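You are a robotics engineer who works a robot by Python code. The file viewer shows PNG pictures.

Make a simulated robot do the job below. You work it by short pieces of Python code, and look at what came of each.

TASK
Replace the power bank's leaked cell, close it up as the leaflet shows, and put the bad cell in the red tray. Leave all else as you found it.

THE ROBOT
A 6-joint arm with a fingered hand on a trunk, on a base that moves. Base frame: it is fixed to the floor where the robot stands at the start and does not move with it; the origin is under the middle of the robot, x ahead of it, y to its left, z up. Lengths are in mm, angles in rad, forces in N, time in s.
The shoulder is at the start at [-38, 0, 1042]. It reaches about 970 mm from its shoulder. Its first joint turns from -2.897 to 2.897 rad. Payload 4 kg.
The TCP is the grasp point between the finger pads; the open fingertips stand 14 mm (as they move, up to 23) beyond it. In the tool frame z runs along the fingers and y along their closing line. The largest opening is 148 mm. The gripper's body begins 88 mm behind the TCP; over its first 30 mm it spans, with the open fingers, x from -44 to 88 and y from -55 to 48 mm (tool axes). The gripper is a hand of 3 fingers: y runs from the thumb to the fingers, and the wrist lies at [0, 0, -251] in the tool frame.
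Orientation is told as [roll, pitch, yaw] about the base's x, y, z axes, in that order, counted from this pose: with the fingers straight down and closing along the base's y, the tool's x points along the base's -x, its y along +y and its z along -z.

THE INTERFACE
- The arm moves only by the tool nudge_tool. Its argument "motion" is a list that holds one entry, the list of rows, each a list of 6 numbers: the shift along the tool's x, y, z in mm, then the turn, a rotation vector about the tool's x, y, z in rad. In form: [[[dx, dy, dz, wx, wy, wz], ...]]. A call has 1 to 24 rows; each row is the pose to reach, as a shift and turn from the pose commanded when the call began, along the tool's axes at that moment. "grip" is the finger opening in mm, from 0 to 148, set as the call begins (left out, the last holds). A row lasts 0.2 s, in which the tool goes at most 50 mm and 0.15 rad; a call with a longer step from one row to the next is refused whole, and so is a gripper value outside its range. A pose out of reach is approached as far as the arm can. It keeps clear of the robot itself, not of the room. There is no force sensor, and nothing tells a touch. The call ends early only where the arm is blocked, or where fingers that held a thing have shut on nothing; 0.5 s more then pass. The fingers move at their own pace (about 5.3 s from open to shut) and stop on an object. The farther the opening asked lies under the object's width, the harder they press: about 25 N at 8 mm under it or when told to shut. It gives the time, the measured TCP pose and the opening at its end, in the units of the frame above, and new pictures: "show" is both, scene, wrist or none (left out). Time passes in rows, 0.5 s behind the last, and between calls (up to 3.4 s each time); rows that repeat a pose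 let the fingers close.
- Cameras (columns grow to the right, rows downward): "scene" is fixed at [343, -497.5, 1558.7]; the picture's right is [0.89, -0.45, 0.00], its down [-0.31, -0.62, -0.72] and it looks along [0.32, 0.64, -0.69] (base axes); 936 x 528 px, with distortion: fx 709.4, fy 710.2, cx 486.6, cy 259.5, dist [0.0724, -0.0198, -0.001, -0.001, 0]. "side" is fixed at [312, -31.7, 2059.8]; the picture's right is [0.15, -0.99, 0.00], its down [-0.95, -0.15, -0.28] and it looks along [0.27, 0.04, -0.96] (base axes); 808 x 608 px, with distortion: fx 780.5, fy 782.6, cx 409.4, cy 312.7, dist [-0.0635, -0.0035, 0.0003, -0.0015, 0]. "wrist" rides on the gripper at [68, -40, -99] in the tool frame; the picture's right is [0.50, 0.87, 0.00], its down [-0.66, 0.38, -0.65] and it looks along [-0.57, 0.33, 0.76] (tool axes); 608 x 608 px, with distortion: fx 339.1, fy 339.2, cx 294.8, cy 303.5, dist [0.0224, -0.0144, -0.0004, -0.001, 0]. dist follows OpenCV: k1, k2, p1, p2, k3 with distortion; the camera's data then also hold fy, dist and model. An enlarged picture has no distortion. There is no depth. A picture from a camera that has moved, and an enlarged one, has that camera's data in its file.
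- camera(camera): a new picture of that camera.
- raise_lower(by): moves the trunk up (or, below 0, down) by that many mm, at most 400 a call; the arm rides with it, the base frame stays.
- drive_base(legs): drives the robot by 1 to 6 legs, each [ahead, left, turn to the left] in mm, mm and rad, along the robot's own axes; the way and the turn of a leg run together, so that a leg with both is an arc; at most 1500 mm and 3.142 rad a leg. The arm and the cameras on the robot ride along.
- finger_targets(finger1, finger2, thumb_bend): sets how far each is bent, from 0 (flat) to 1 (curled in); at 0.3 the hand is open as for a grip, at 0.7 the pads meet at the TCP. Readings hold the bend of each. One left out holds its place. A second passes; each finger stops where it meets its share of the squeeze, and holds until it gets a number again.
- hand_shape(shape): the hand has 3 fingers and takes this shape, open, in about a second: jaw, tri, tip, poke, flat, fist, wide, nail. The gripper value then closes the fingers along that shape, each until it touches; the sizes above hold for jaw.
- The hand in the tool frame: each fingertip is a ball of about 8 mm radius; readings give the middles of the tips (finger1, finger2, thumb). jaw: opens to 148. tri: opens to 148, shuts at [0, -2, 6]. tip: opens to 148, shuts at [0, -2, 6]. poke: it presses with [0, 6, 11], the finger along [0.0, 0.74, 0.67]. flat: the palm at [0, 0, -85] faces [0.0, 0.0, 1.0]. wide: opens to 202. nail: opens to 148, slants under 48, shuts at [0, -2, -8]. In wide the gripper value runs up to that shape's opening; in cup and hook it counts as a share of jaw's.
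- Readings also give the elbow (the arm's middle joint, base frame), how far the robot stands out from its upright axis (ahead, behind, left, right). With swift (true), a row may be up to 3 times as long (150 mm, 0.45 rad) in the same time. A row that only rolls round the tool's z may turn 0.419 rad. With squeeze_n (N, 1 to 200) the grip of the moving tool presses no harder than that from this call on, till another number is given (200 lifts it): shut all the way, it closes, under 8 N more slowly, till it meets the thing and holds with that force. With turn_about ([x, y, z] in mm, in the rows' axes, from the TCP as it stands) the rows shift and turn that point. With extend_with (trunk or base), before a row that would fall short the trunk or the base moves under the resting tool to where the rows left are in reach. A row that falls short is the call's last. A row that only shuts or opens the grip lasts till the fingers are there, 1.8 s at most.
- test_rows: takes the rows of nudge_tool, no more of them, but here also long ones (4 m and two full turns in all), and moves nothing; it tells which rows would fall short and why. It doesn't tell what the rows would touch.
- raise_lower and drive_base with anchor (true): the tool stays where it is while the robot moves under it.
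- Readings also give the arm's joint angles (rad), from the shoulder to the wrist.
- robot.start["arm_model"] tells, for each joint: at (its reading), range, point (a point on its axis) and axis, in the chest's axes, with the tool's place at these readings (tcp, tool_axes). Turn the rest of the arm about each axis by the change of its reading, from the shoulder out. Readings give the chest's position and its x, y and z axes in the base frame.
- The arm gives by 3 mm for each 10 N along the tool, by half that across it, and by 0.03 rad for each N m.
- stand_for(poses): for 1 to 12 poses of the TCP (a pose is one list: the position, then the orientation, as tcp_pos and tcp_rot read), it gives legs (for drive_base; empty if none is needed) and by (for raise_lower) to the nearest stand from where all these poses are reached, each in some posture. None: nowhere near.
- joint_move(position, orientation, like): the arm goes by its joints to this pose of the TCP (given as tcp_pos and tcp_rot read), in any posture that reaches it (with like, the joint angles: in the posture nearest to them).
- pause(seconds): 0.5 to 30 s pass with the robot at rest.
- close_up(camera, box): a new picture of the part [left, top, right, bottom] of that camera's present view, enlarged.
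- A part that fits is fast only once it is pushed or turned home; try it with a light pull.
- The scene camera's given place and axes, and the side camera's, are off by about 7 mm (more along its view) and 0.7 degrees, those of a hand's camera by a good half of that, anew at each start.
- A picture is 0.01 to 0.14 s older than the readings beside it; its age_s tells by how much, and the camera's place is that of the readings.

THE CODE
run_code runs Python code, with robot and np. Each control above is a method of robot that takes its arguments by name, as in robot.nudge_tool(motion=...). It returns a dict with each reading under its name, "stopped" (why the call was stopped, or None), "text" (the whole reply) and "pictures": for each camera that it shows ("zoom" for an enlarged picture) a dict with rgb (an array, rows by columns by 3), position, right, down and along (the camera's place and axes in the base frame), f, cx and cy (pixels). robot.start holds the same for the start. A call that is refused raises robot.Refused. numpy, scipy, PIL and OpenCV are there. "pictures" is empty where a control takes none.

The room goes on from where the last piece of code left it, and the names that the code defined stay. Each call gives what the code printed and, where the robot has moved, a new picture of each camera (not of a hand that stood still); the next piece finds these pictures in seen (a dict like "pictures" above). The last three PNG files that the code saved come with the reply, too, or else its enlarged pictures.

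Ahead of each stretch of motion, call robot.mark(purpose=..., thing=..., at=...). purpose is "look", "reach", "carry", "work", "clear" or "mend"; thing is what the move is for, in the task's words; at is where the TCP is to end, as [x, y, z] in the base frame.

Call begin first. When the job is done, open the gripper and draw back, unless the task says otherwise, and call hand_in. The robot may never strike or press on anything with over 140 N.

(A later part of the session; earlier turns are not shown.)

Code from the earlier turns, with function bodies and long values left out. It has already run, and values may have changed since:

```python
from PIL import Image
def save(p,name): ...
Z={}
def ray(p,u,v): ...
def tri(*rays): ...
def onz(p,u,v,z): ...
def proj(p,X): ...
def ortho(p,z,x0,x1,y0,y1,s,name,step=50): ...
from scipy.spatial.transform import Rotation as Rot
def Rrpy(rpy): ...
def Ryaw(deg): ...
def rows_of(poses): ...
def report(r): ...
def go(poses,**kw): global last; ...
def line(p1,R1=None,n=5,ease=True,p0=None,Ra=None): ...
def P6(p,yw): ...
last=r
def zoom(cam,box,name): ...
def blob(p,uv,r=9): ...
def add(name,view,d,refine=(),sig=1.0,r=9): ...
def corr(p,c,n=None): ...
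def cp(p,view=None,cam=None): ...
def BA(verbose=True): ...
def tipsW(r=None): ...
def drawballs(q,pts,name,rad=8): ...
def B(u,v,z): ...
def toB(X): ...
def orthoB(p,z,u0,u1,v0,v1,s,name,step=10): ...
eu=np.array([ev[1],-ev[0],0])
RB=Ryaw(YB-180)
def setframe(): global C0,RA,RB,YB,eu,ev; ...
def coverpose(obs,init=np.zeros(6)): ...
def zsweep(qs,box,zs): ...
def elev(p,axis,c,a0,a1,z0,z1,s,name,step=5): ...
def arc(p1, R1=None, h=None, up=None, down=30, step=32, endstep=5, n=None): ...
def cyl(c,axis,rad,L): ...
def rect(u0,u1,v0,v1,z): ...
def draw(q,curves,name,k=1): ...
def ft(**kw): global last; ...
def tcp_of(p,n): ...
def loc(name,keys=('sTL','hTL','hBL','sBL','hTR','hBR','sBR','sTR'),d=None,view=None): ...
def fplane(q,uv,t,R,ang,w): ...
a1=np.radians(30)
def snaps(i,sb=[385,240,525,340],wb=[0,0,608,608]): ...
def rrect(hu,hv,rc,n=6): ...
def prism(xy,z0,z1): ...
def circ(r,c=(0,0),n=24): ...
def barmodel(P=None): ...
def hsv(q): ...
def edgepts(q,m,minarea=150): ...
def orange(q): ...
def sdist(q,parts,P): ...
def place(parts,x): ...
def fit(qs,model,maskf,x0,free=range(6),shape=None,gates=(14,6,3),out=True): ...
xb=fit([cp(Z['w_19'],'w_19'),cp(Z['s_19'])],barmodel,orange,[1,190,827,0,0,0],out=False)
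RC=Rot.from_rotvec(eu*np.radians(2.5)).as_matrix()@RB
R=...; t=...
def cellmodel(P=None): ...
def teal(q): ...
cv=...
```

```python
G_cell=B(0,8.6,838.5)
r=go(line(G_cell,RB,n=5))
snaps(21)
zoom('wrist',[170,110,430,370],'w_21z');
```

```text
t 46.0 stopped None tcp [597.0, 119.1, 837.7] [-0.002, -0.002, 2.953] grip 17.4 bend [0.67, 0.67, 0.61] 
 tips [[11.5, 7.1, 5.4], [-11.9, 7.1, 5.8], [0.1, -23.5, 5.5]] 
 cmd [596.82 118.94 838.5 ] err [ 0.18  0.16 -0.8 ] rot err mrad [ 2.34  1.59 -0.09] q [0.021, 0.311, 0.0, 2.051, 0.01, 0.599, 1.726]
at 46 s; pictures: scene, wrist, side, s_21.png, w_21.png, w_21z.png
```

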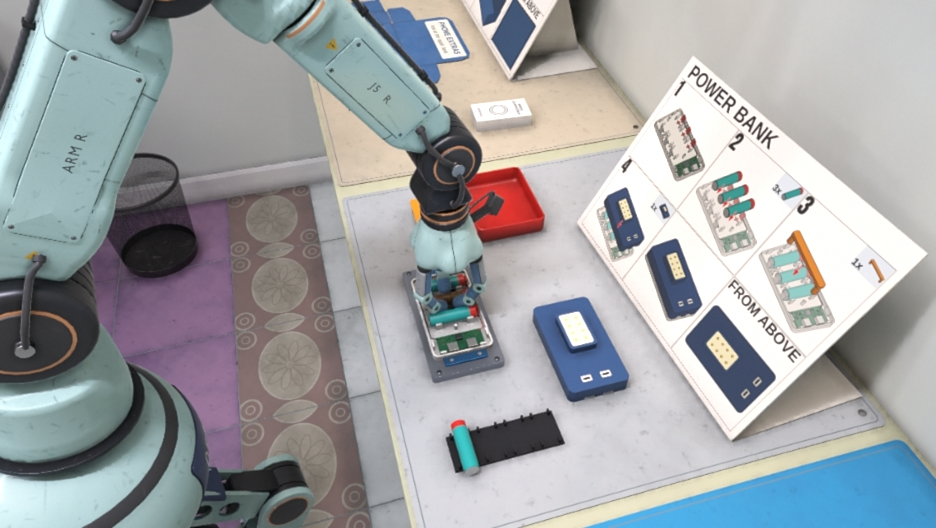

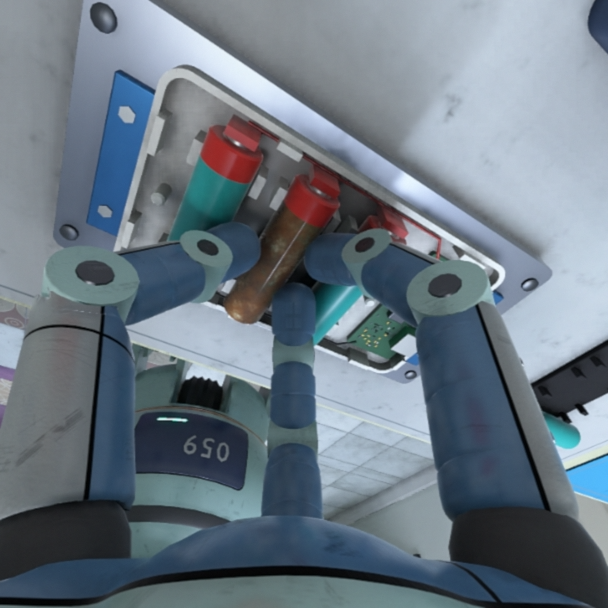

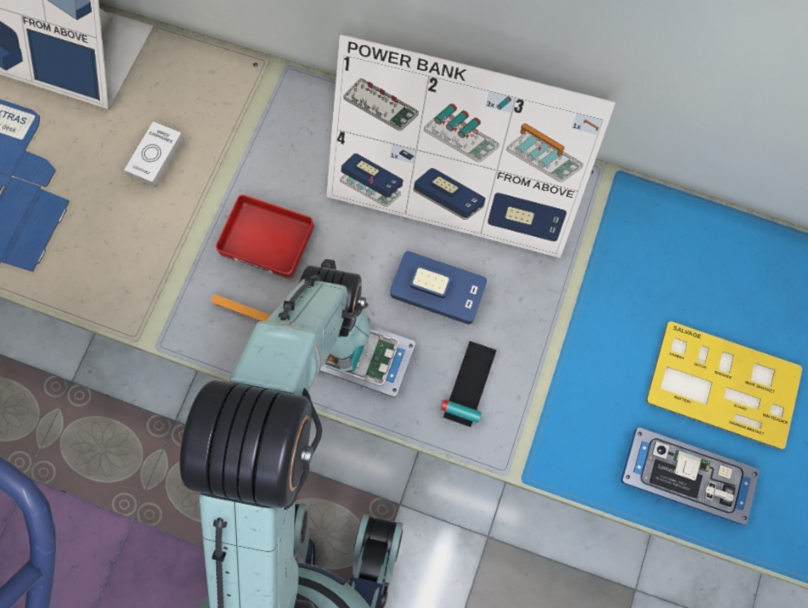

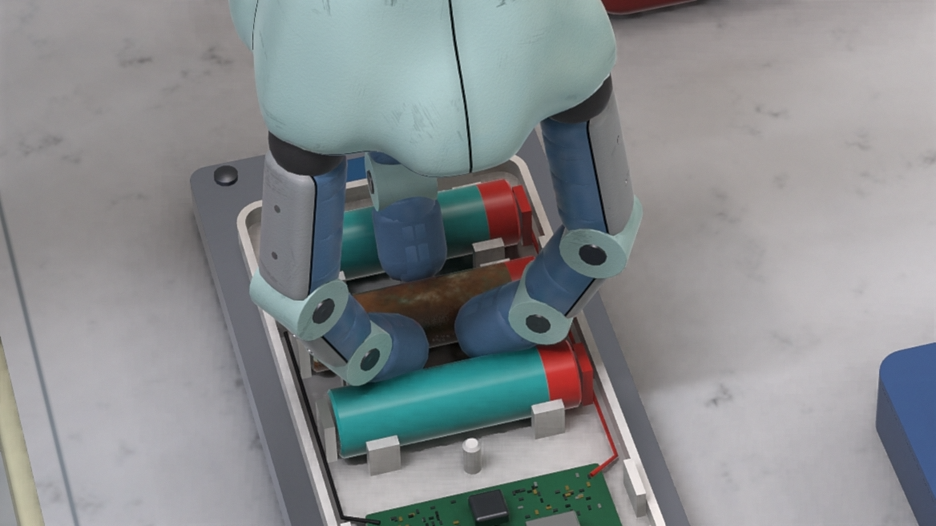

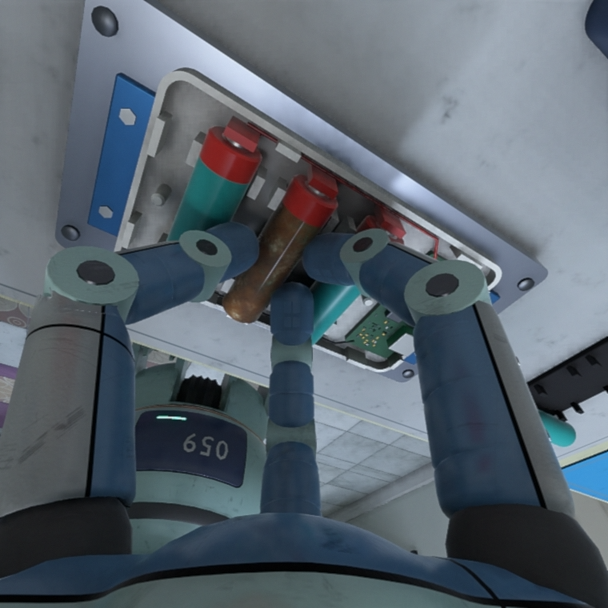

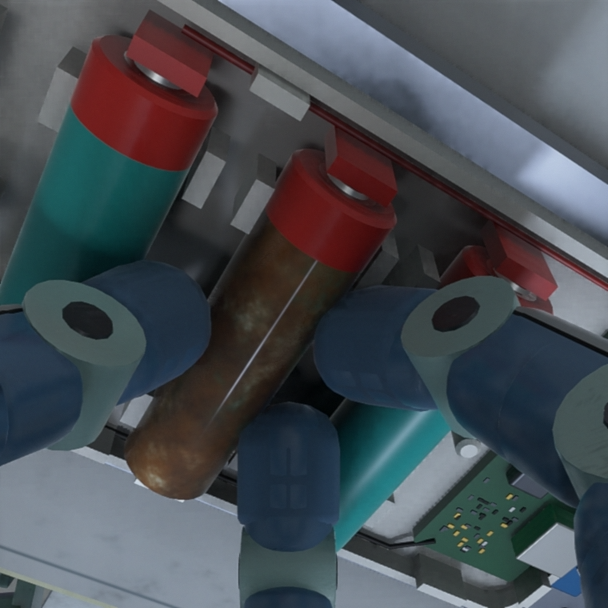

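```python
t,R=loc('w_21',d={'sTL':(105,21),'hTL':blob(Z['w_21'],(127,117),12),'hBL':blob(Z['w_21'],(105,213),10),'sBL':(70,233),'sBR':(408,373),'sTR':(526,284)})
print(toB(t+np.array(last['fingertips'])@R.T))
print([fplane(cp(Z['w_21'],'w_21'),a,t,R,a1,-8.5) for a in [(363,244),(441,285)]],[fplane(cp(Z['w_21'],'w_21'),a,t,R,-np.pi/2,8.5) for a in [(207,247),(96,272)]])
```

```text
vis tcp B [  0.54   9.34 838.73] cmd B [ -0.    8.6 838.5] read B [  0.15   8.79 837.7 ] rot [ 2.7   0.65 -0.9 ] res [-0.28 -0.13  0.15 -0.12 -0.08 -0.01  0.53 -0.3   0.2   0.67 -0.42  0.09]
[[ 12.03   2.24 833.3 ]
 [-11.37   2.27 832.93]
 [  0.66  32.85 833.29]]
[array([30.61, -8.59]), array([ 45.  , -38.42])] [array([ 33.87, -13.47]), array([ 53.87, -40.18])]
at 46 s; pictures: none, as the robot has not moved
```

```python
G_cell=B(-0.3,8.6,836)
r=go([(G_cell,RB)])
r=ft(finger1=0.70,finger2=0.70,thumb_bend=0.69)
snaps(22)
t,R=loc('w_22',('hTL','hBL'))
zoom('wrist',[170,110,430,370],'w_22z');
```

```text
t 46.7 stopped None tcp [597.0, 118.7, 837.3] [-0.004, -0.002, 2.953] grip 16.6 bend [0.67, 0.67, 0.61] 
 tips [[10.8, 5.9, 6.1], [-11.7, 7.0, 6.4], [-0.3, -24.2, 5.9]] 
 cmd [596.53 118.99 836.  ] err [ 0.47 -0.29  1.3 ] rot err mrad [ 4.3   1.21 -0.09] q [0.023, 0.312, 0.0, 2.053, 0.014, 0.597, 1.721]
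t 47.8 stopped None tcp [597.4, 118.8, 838.3] [-0.004, 0.0, 2.953] grip 14.6 bend [0.69, 0.69, 0.63] 
 tips [[7.4, 4.8, 7.9], [-7.8, 4.3, 7.3], [0.6, -22.9, 7.3]] 
 cmd [596.53 118.99 836.  ] err [ 0.87 -0.19  2.3 ] rot err mrad [ 3.93 -0.75 -0.09] q [0.024, 0.311, 0.0, 2.053, 0.016, 0.595, 1.719]
vis tcp B [  0.44   8.29 838.3 ] cmd B [ -0.3   8.6 836. ] read B [  0.6    8.57 838.3 ] rot [ 4.11 -1.34  0.63] res [ 0.1  -0.25 -0.1   0.08]
at 48 s; pictures: scene, wrist, side, s_22.png, w_22.png, w_22z.png
```

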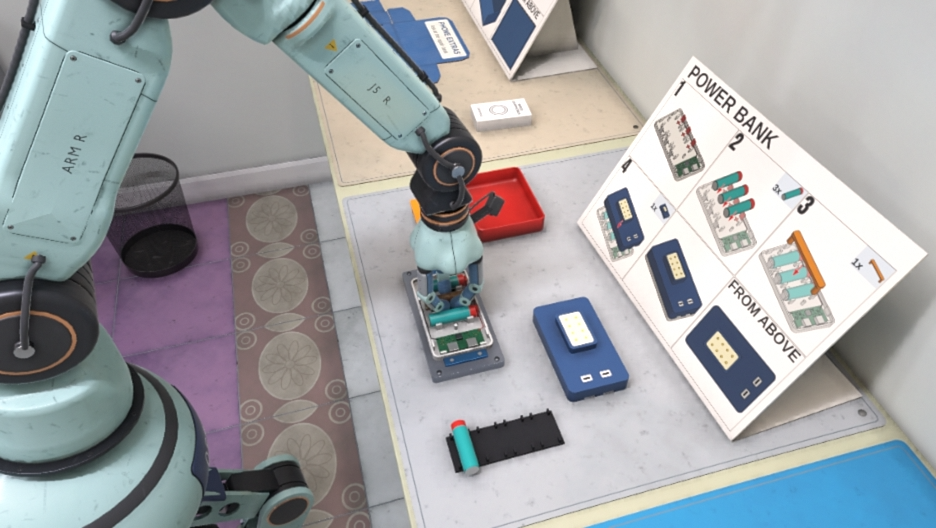

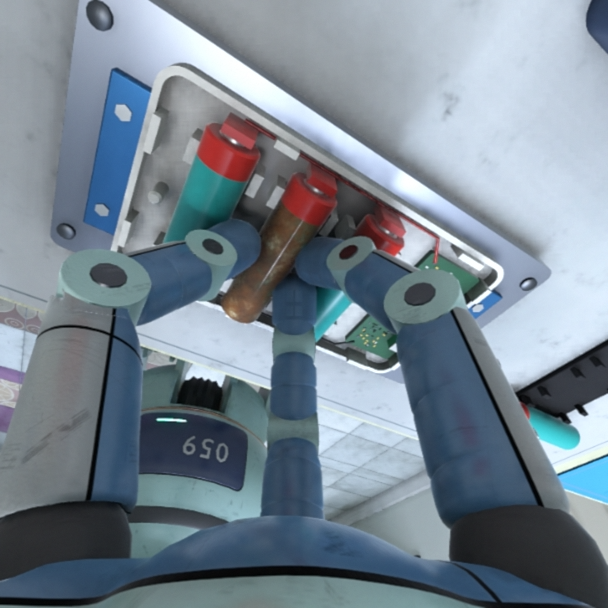

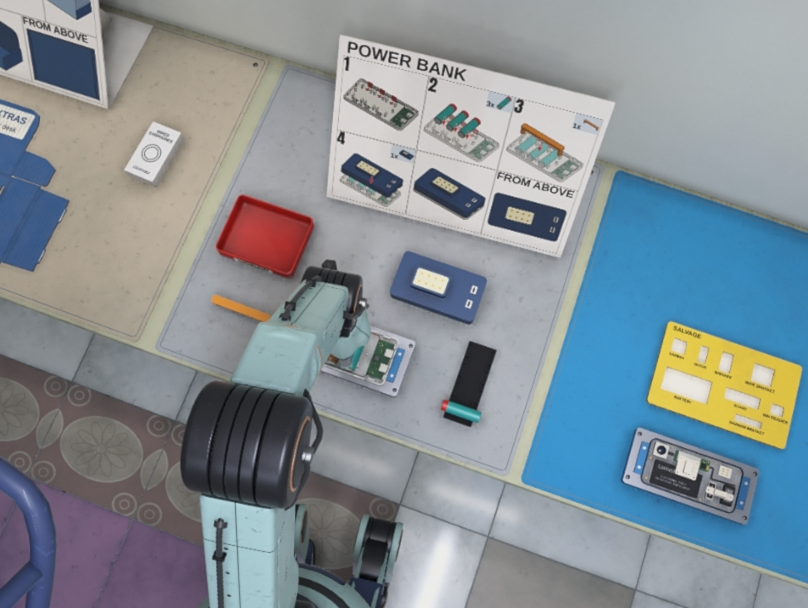

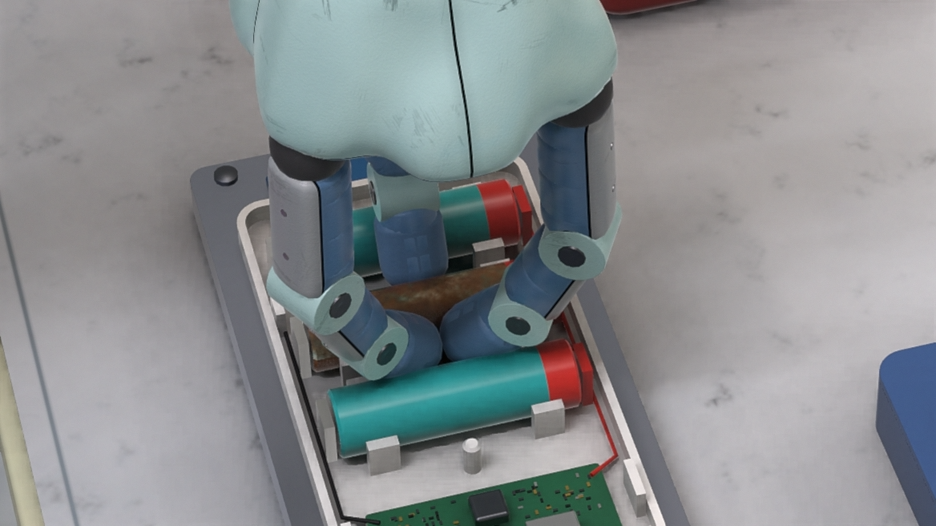

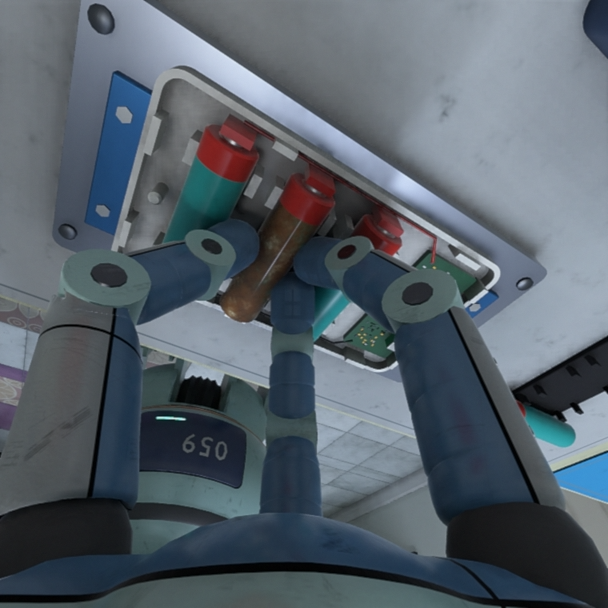

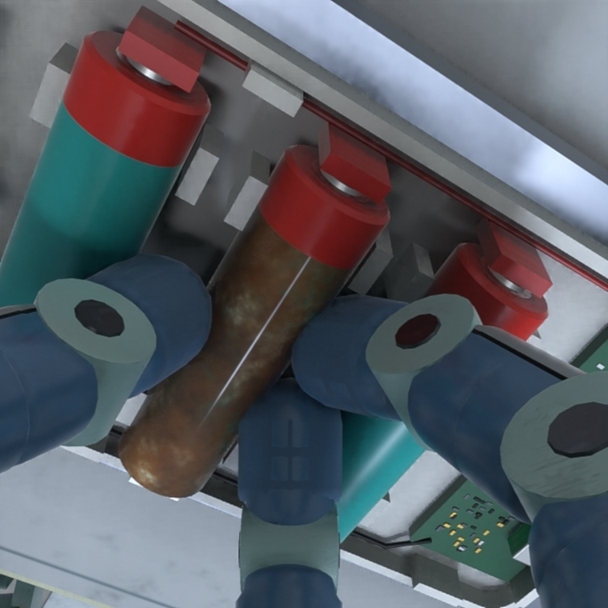

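```python
robot.mark(purpose='work',thing="leaked cell",at=B(0,8.6,856).tolist())
r=go([(B(-0.3,8.6,z),RB) for z in (839,842,846,851,856)])
snaps(23)
zoom('wrist',[170,110,430,370],'w_23z');
orthoB(cp(Z['o0'],'side'),835,50,240,100,320,4,'o1.png',20);
```

```text
t 49.2 stopped None tcp [597.4, 120.0, 854.2] [-0.002, -0.002, 2.953] grip 11.3 bend [0.7, 0.69, 0.65] 
 tips [[7.1, 4.3, 6.0], [-8.0, 5.9, 5.9], [0.4, -20.8, 8.2]] 
 cmd [596.53 118.99 856.  ] err [ 0.87  1.01 -1.8 ] rot err mrad [ 2.34  1.59 -0.09] q [0.021, 0.276, 0.0, 2.046, 0.01, 0.639, 1.726]
at 49 s; pictures: scene, wrist, side, w_23.png, w_23z.png, o1.png
```

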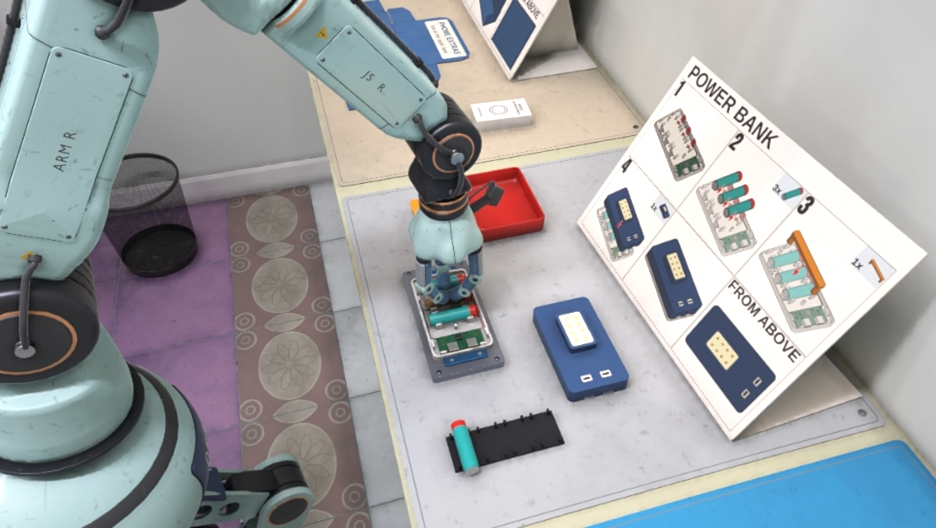

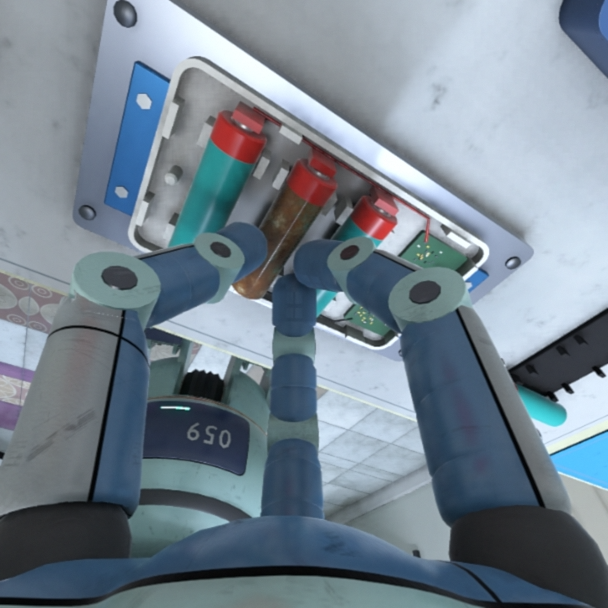

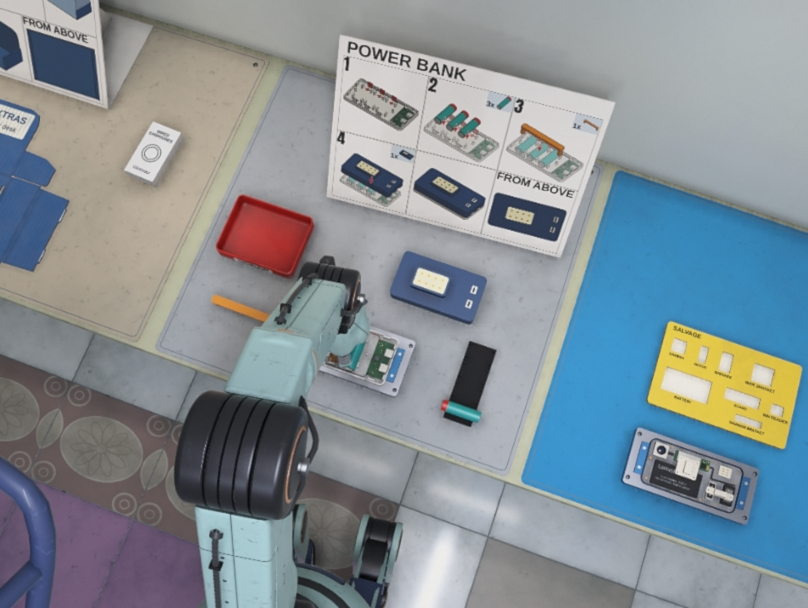

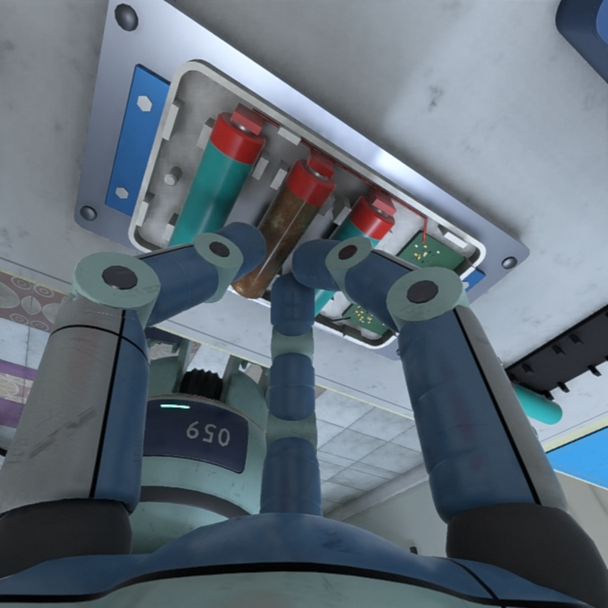

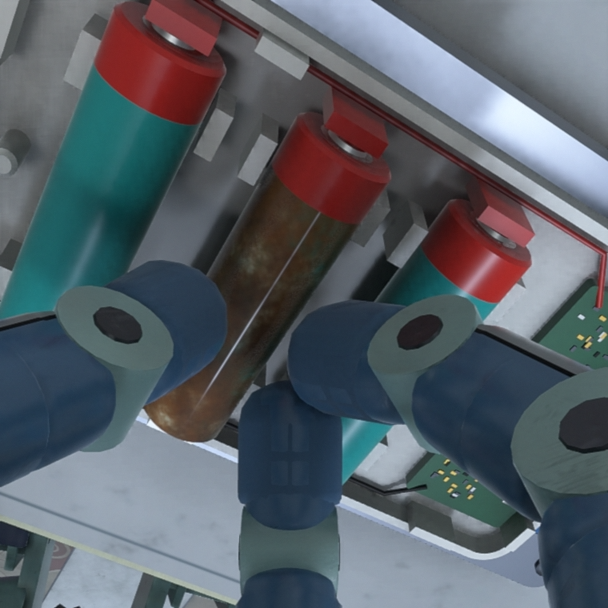

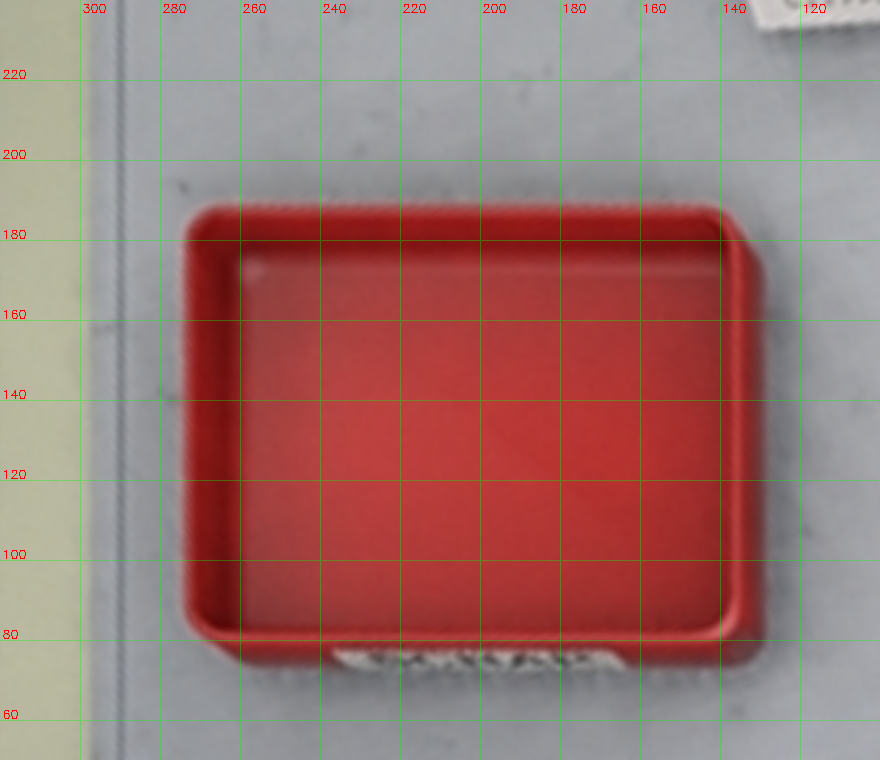

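```python
robot.mark(purpose='mend',thing="leaked cell",at=B(0,8.8,836).tolist())
r=ft(finger1=0.668,finger2=0.668,thumb_bend=0.618)
G_cell=B(-0.3,8.8,835.5)
r=go(line(G_cell,RB,n=4),squeeze_n=30)
zoom('wrist',[0,0,608,608],'w_24');t,R=loc('w_24',('hTL','hBL'));print(toB(t+np.array(last['fingertips'])@R.T))
zoom('wrist',[170,110,430,370],'w_24z')
r=ft(finger1=0.75,finger2=0.75,thumb_bend=0.75)
snaps(25)
t,R=loc('w_25',('hTL','hBL'));print(toB(t+np.array(last['fingertips'])@R.T))
zoom('wrist',[170,110,430,370],'w_25z');
```

```text
t 50.1 stopped None tcp [597.2, 120.1, 854.4] [-0.002, -0.002, 2.953] grip 19.8 bend [0.66, 0.66, 0.61] 
 tips [[13.1, 7.8, 5.4], [-13.6, 7.1, 6.6], [0.6, -25.1, 5.9]] 
 cmd [596.53 118.99 856.  ] err [ 0.67  1.11 -1.6 ] rot err mrad [ 2.34  1.59 -0.09] q [0.021, 0.276, 0.0, 2.046, 0.01, 0.639, 1.726]
t 51.4 stopped None tcp [597.8, 118.8, 837.6] [-0.004, 0.0, 2.953] grip 16.9 bend [0.67, 0.67, 0.61] 
 tips [[12.1, 7.6, 4.6], [-13.0, 7.8, 4.9], [0.2, -22.5, 5.5]] 
 cmd [596.56 119.19 835.5 ] err [ 1.24 -0.39  2.1 ] rot err mrad [ 3.93 -0.75 -0.09] q [0.021, 0.312, 0.0, 2.053, 0.012, 0.593, 1.724]
vis tcp B [  0.42   9.47 838.01] cmd B [ -0.3   8.8 835.5] read B [  0.99   8.65 837.6 ] rot [ 2.39 -1.64  0.81] res [ 0.14 -0.02 -0.15 -0.04]
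[[ 12.54   1.9  833.4 ]
 [-12.56   1.68 833.07]
 [  0.61  31.99 832.57]]
t 52.4 stopped None tcp [597.9, 119.1, 837.8] [-0.003, -0.001, 2.953] grip 13.9 bend [0.7, 0.7, 0.66] 
 tips [[6.1, 6.8, 4.4], [-7.6, 7.1, 5.2], [-0.4, -21.1, 8.9]] 
 cmd [596.56 119.19 835.5 ] err [ 1.34 -0.09  2.3 ] rot err mrad [ 3.13  0.42 -0.09] q [0.023, 0.312, 0.0, 2.054, 0.017, 0.593, 1.717]
vis tcp B [  0.56   9.77 838.15] cmd B [ -0.3   8.8 835.5] read B [  1.03   8.96 837.8 ] rot [ 5.95 -1.22  1.06] res [-0.02 -0.14  0.06  0.06]
[[  6.66   3.01 833.71]
 [ -7.04   2.7  832.9 ]
 [  0.13  30.93 829.38]]
at 52 s; pictures: scene, wrist, side, s_25.png, w_25.png, w_25z.png
```

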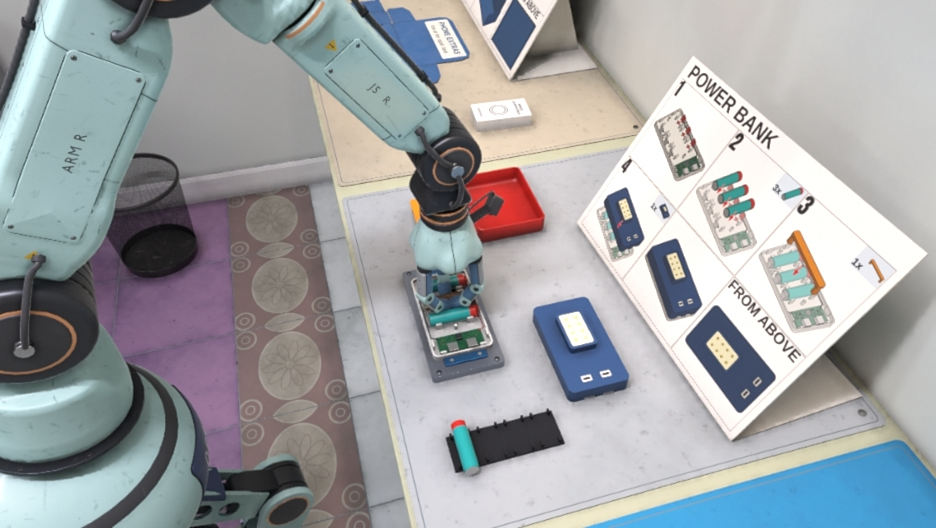

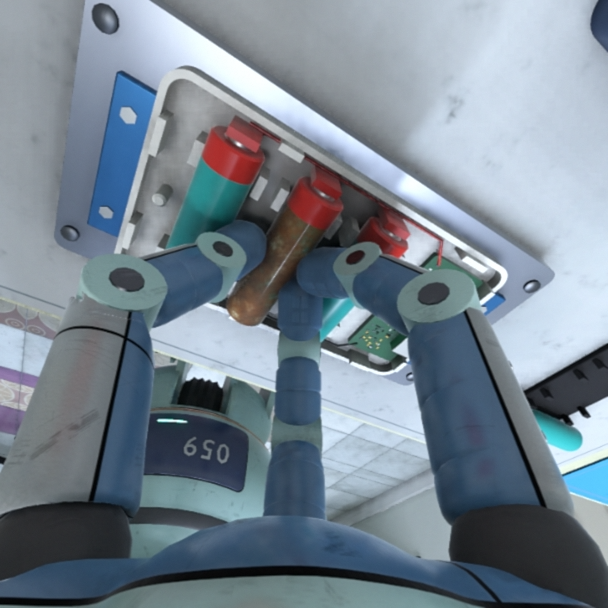

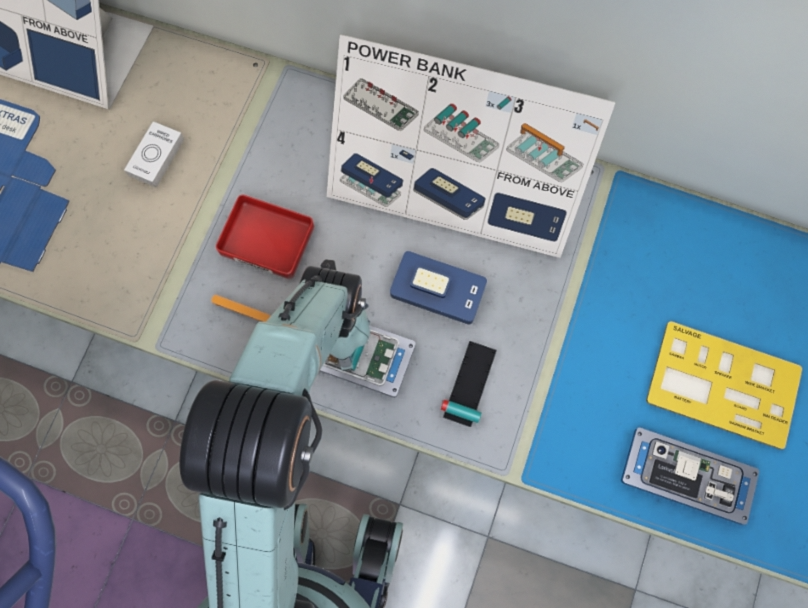

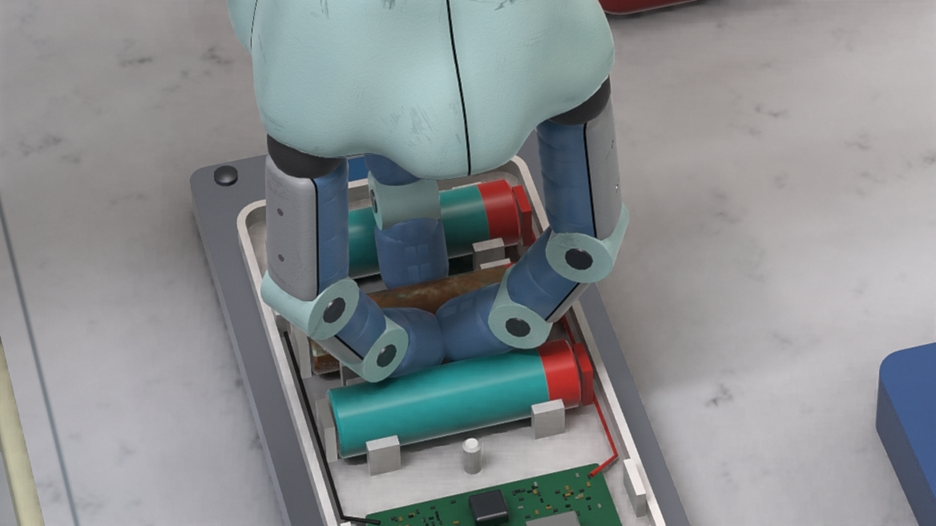

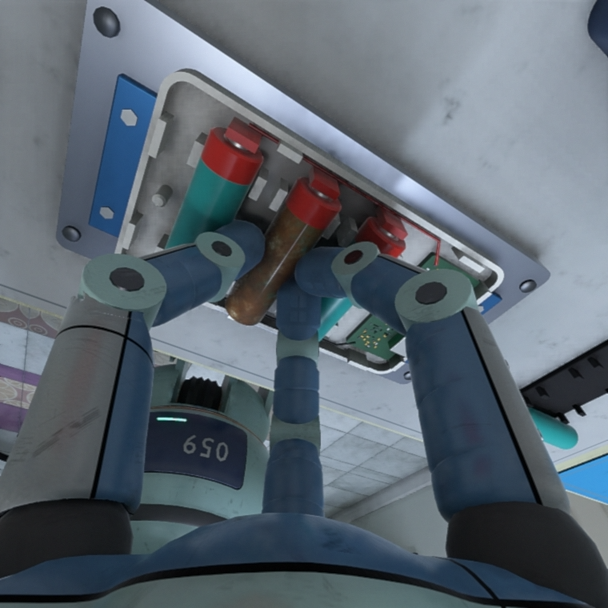

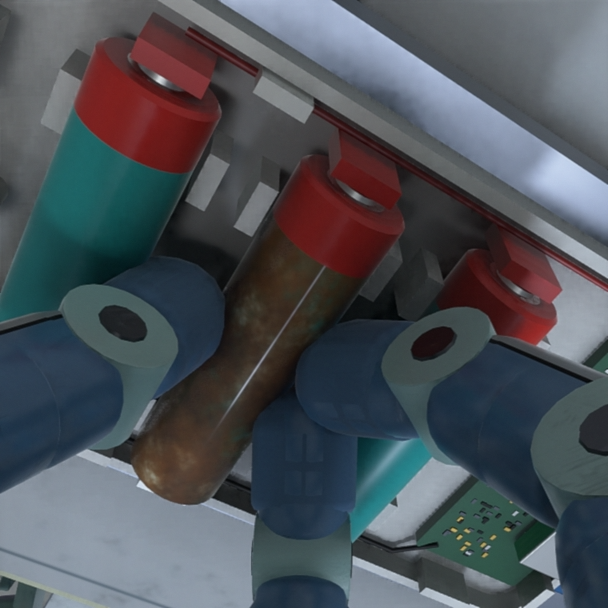

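```python
robot.mark(purpose='work',thing="leaked cell",at=B(0,8.8,848).tolist())
r=go([(B(-0.3,9.0,z),RB) for z in (838,841,844,848)])
snaps(26)
t,R=loc('w_26',('hTL','hBL'));print(toB(t+np.array(last['fingertips'])@R.T))
zoom('wrist',[170,110,430,370],'w_26z');
```

```text
t 53.7 stopped None tcp [596.4, 118.3, 847.9] [-0.001, -0.002, 2.954] grip 14.0 bend [0.7, 0.7, 0.66] 
 tips [[6.1, 6.8, 4.4], [-6.2, 7.2, 5.3], [-0.4, -21.1, 8.9]] 
 cmd [596.6  119.39 848.  ] err [-0.2  -1.09 -0.1 ] rot err mrad [1.36 1.78 0.91] q [0.021, 0.291, 0.0, 2.051, 0.009, 0.62, 1.728]
vis tcp B [ -0.19   9.41 847.34] cmd B [ -0.3   9.  848. ] read B [ -0.29   7.89 847.9 ] rot [ 1.32 -0.81 -0.37] res [ 0.11 -0.18 -0.13  0.3 ]
[[  5.91   2.61 842.93]
 [ -6.39   2.22 842.02]
 [ -0.58  30.52 838.47]]
at 54 s; pictures: scene, wrist, side, s_26.png, w_26.png, w_26z.png
```

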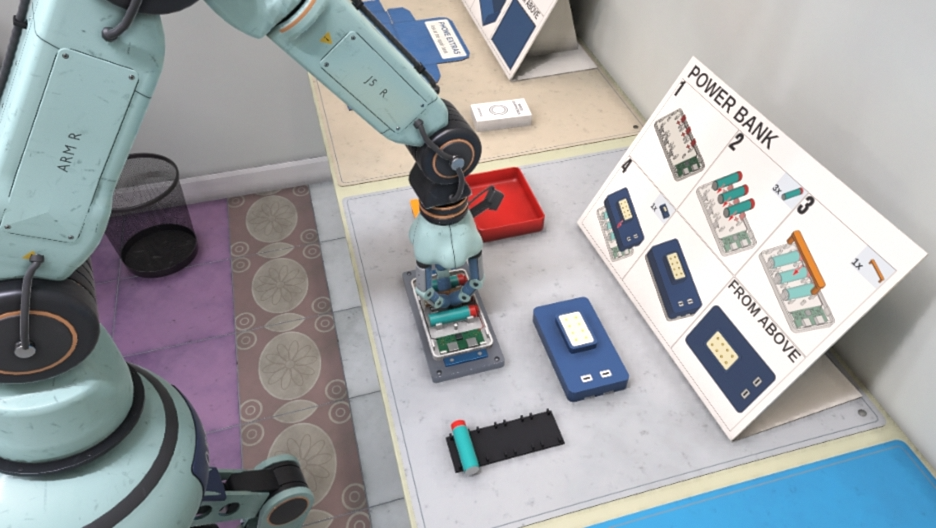

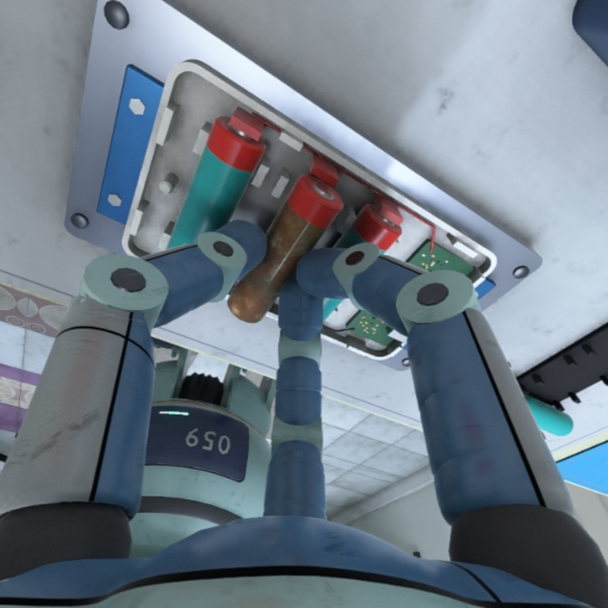

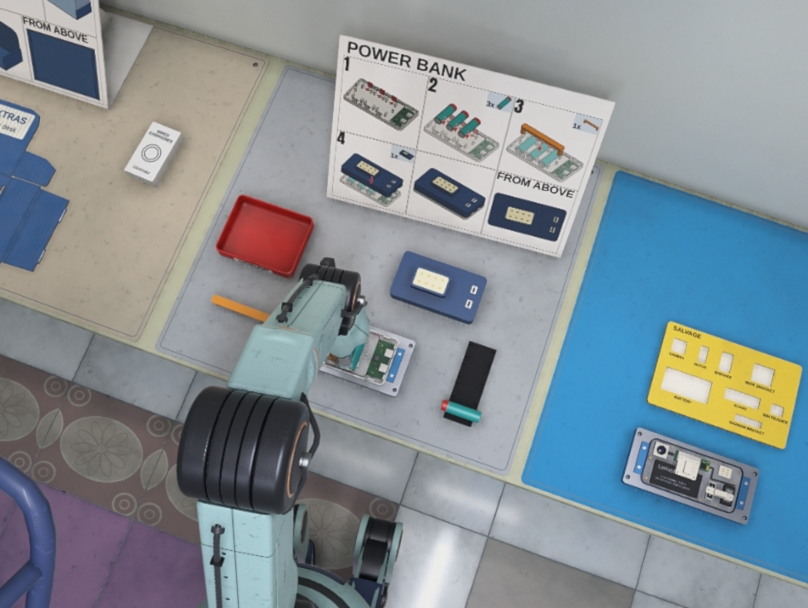

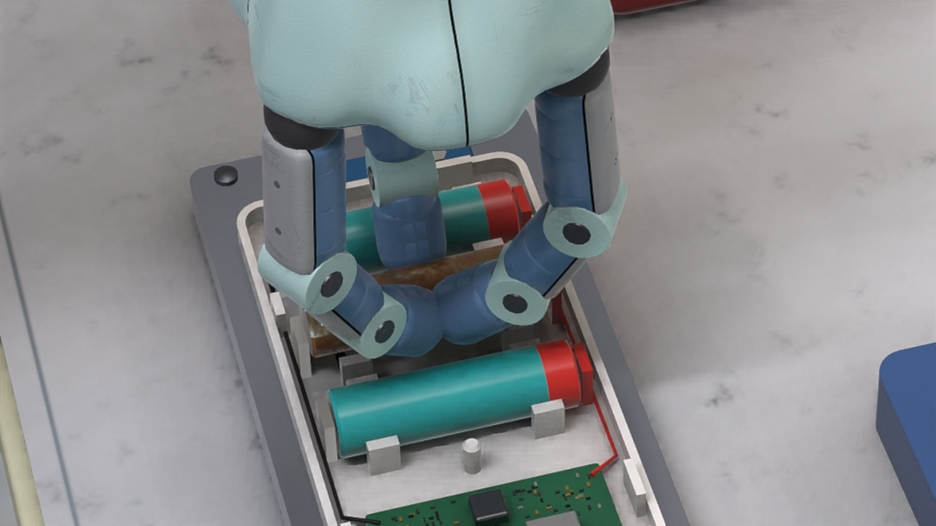

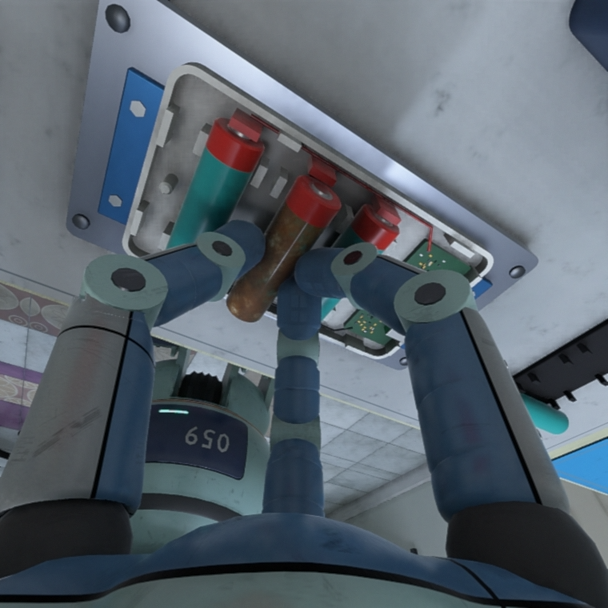

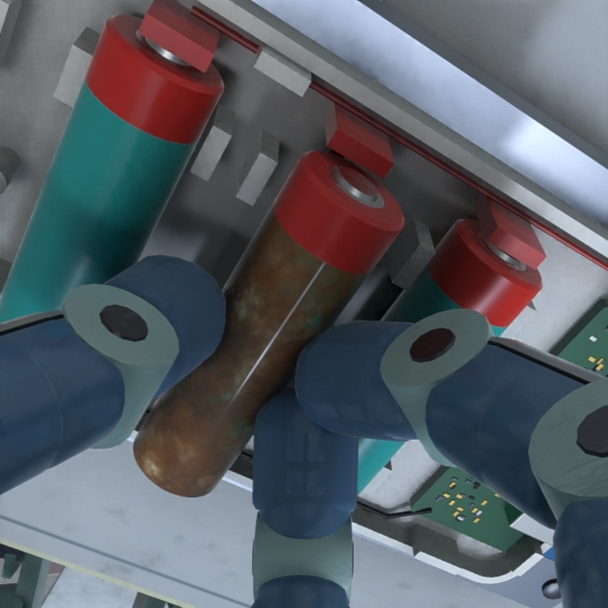

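```python
robot.mark(purpose='carry',thing="leaked cell",at=B(133,195,828).tolist())
r=go([(B(-0.3,9.0,z),RB) for z in (852,857)])
zoom('wrist',[170,110,430,370],'w_27z')
Image.fromarray(np.hstack([Z['w_26z']['rgb'],Z['w_27z']['rgb']])).save('d1.png')
# tray height
for a,b in [((748,322),(555,48))]:
    print(toB(onz(cp(Z['s_17']),*a,835)),toB(onz(cp(Z['s_17']),757,389,802)))
```

```text
t 54.3 stopped None tcp [595.5, 119.9, 857.0] [-0.001, -0.002, 2.954] grip 14.0 bend [0.7, 0.7, 0.66] 
 tips [[6.1, 6.8, 4.4], [-6.2, 7.2, 5.3], [-0.4, -21.1, 8.9]] 
 cmd [596.6  119.39 857.  ] err [-1.1   0.51  0.  ] rot err mrad [1.36 1.78 0.91] q [0.021, 0.272, 0.0, 2.046, 0.009, 0.644, 1.728]
[ 82.78 133.88 835.  ] [ 86.84 138.61 802.  ]
at 54 s; pictures: scene, wrist, side, w_27z.png, d1.png
```

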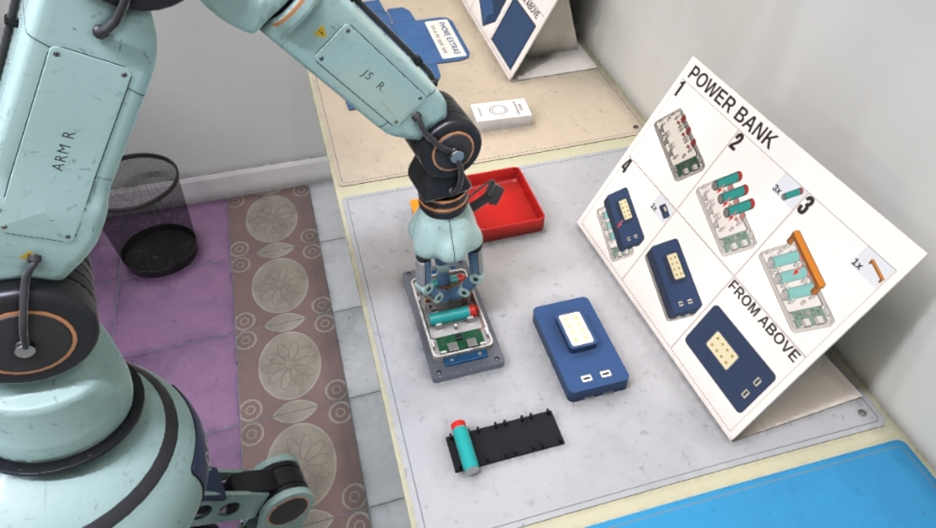

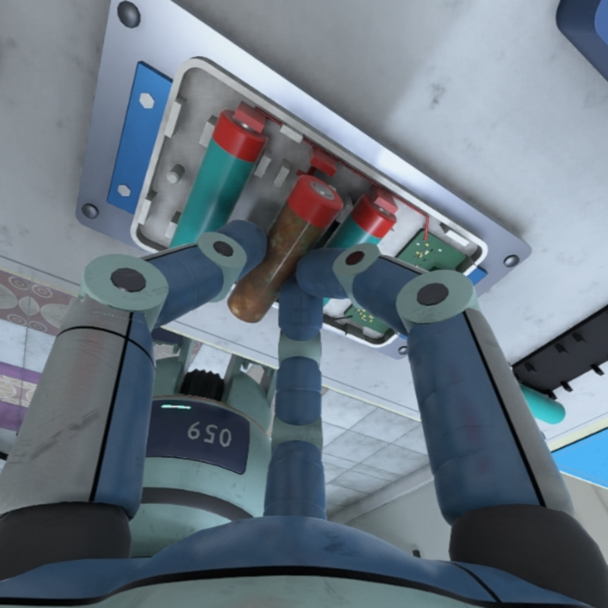

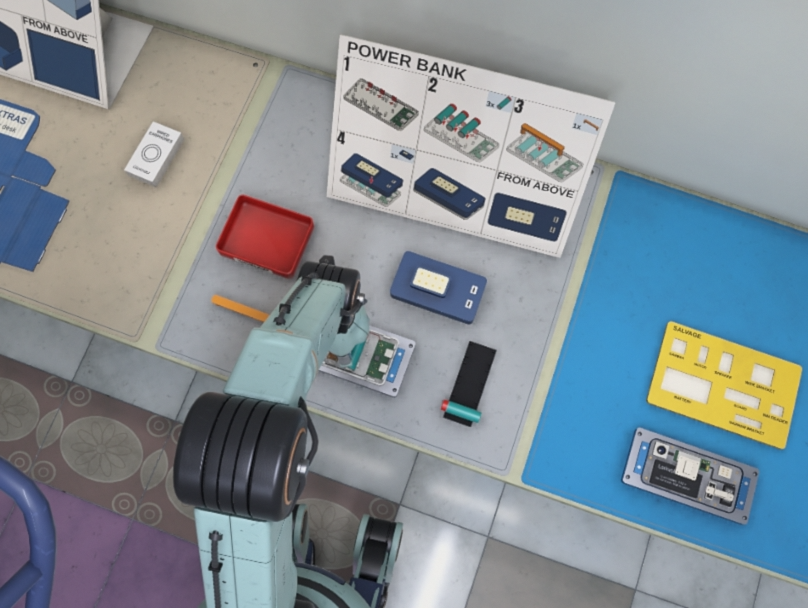

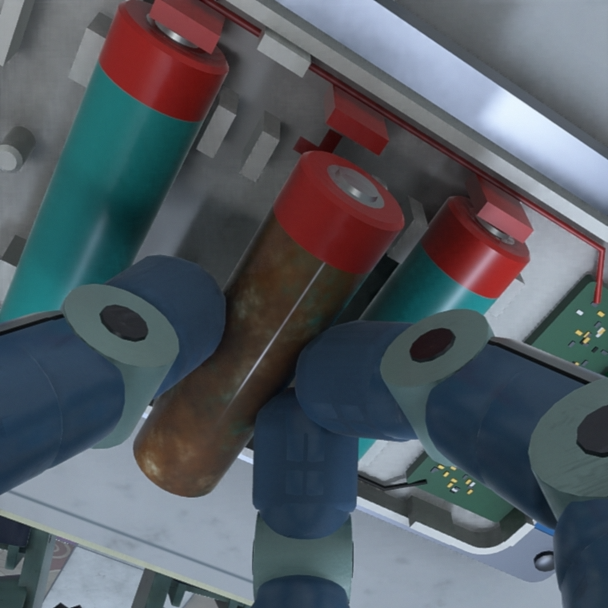

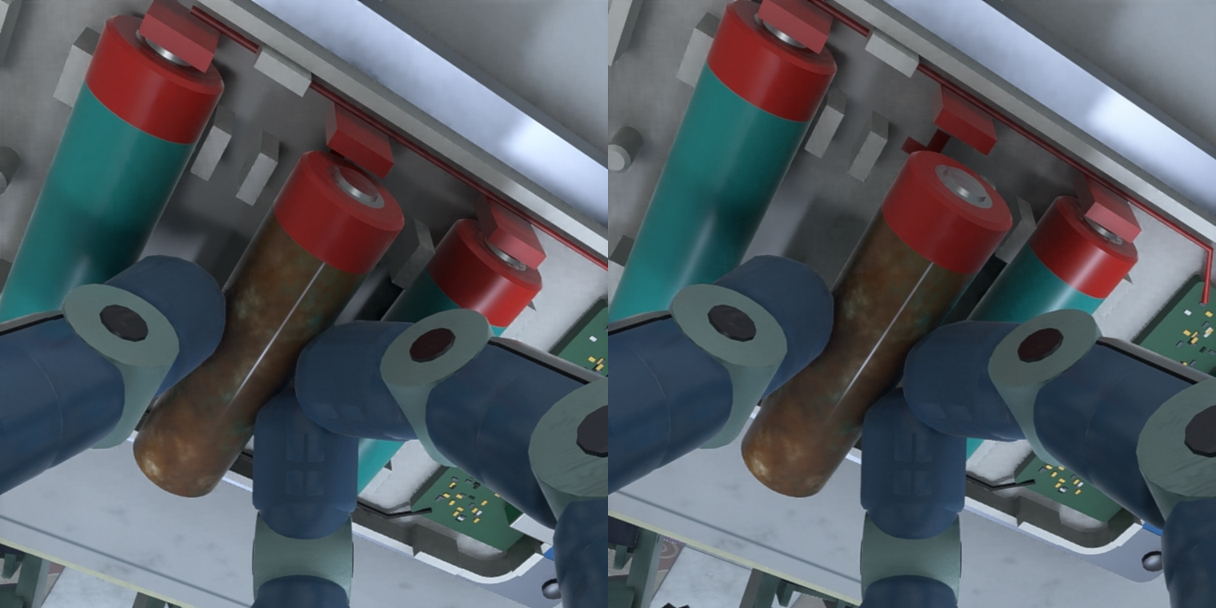

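```python
path=arc(B(133,195,833),RB,h=882,step=26)+[(B(133,195,830),RB),(B(133,195,828),RB)]
print(robot.test_rows(motion=[rows_of(path)])['text'])
r=go(path)
zoom('scene',[430,150,580,255],'s_28');zoom('wrist',[100,40,500,440],'w_28z');zoom('side',[400,330,535,435],'sd_28');
```

```text
every row is in reach
fingertips at the last pose, as now bent (base frame): [[767.0, 269.0, 824.0], [755.0, 271.0, 823.0], [766.0, 297.0, 819.0]]
t 57.9 stopped None tcp [763.3, 276.1, 828.6] [-0.001, -0.002, 2.954] grip 13.9 bend [0.7, 0.7, 0.66] 
 tips [[6.1, 6.8, 4.4], [-6.2, 7.2, 5.3], [-0.4, -21.1, 8.9]] 
 cmd [762.39 277.11 828.  ] err [ 0.91 -1.01  0.6 ] rot err mrad [1.36 1.78 0.91] q [-0.25, 0.714, 0.0, 1.295, -0.052, 0.958, 2.032]
at 58 s; pictures: scene, wrist, side, s_28.png, w_28z.png, sd_28.png
```

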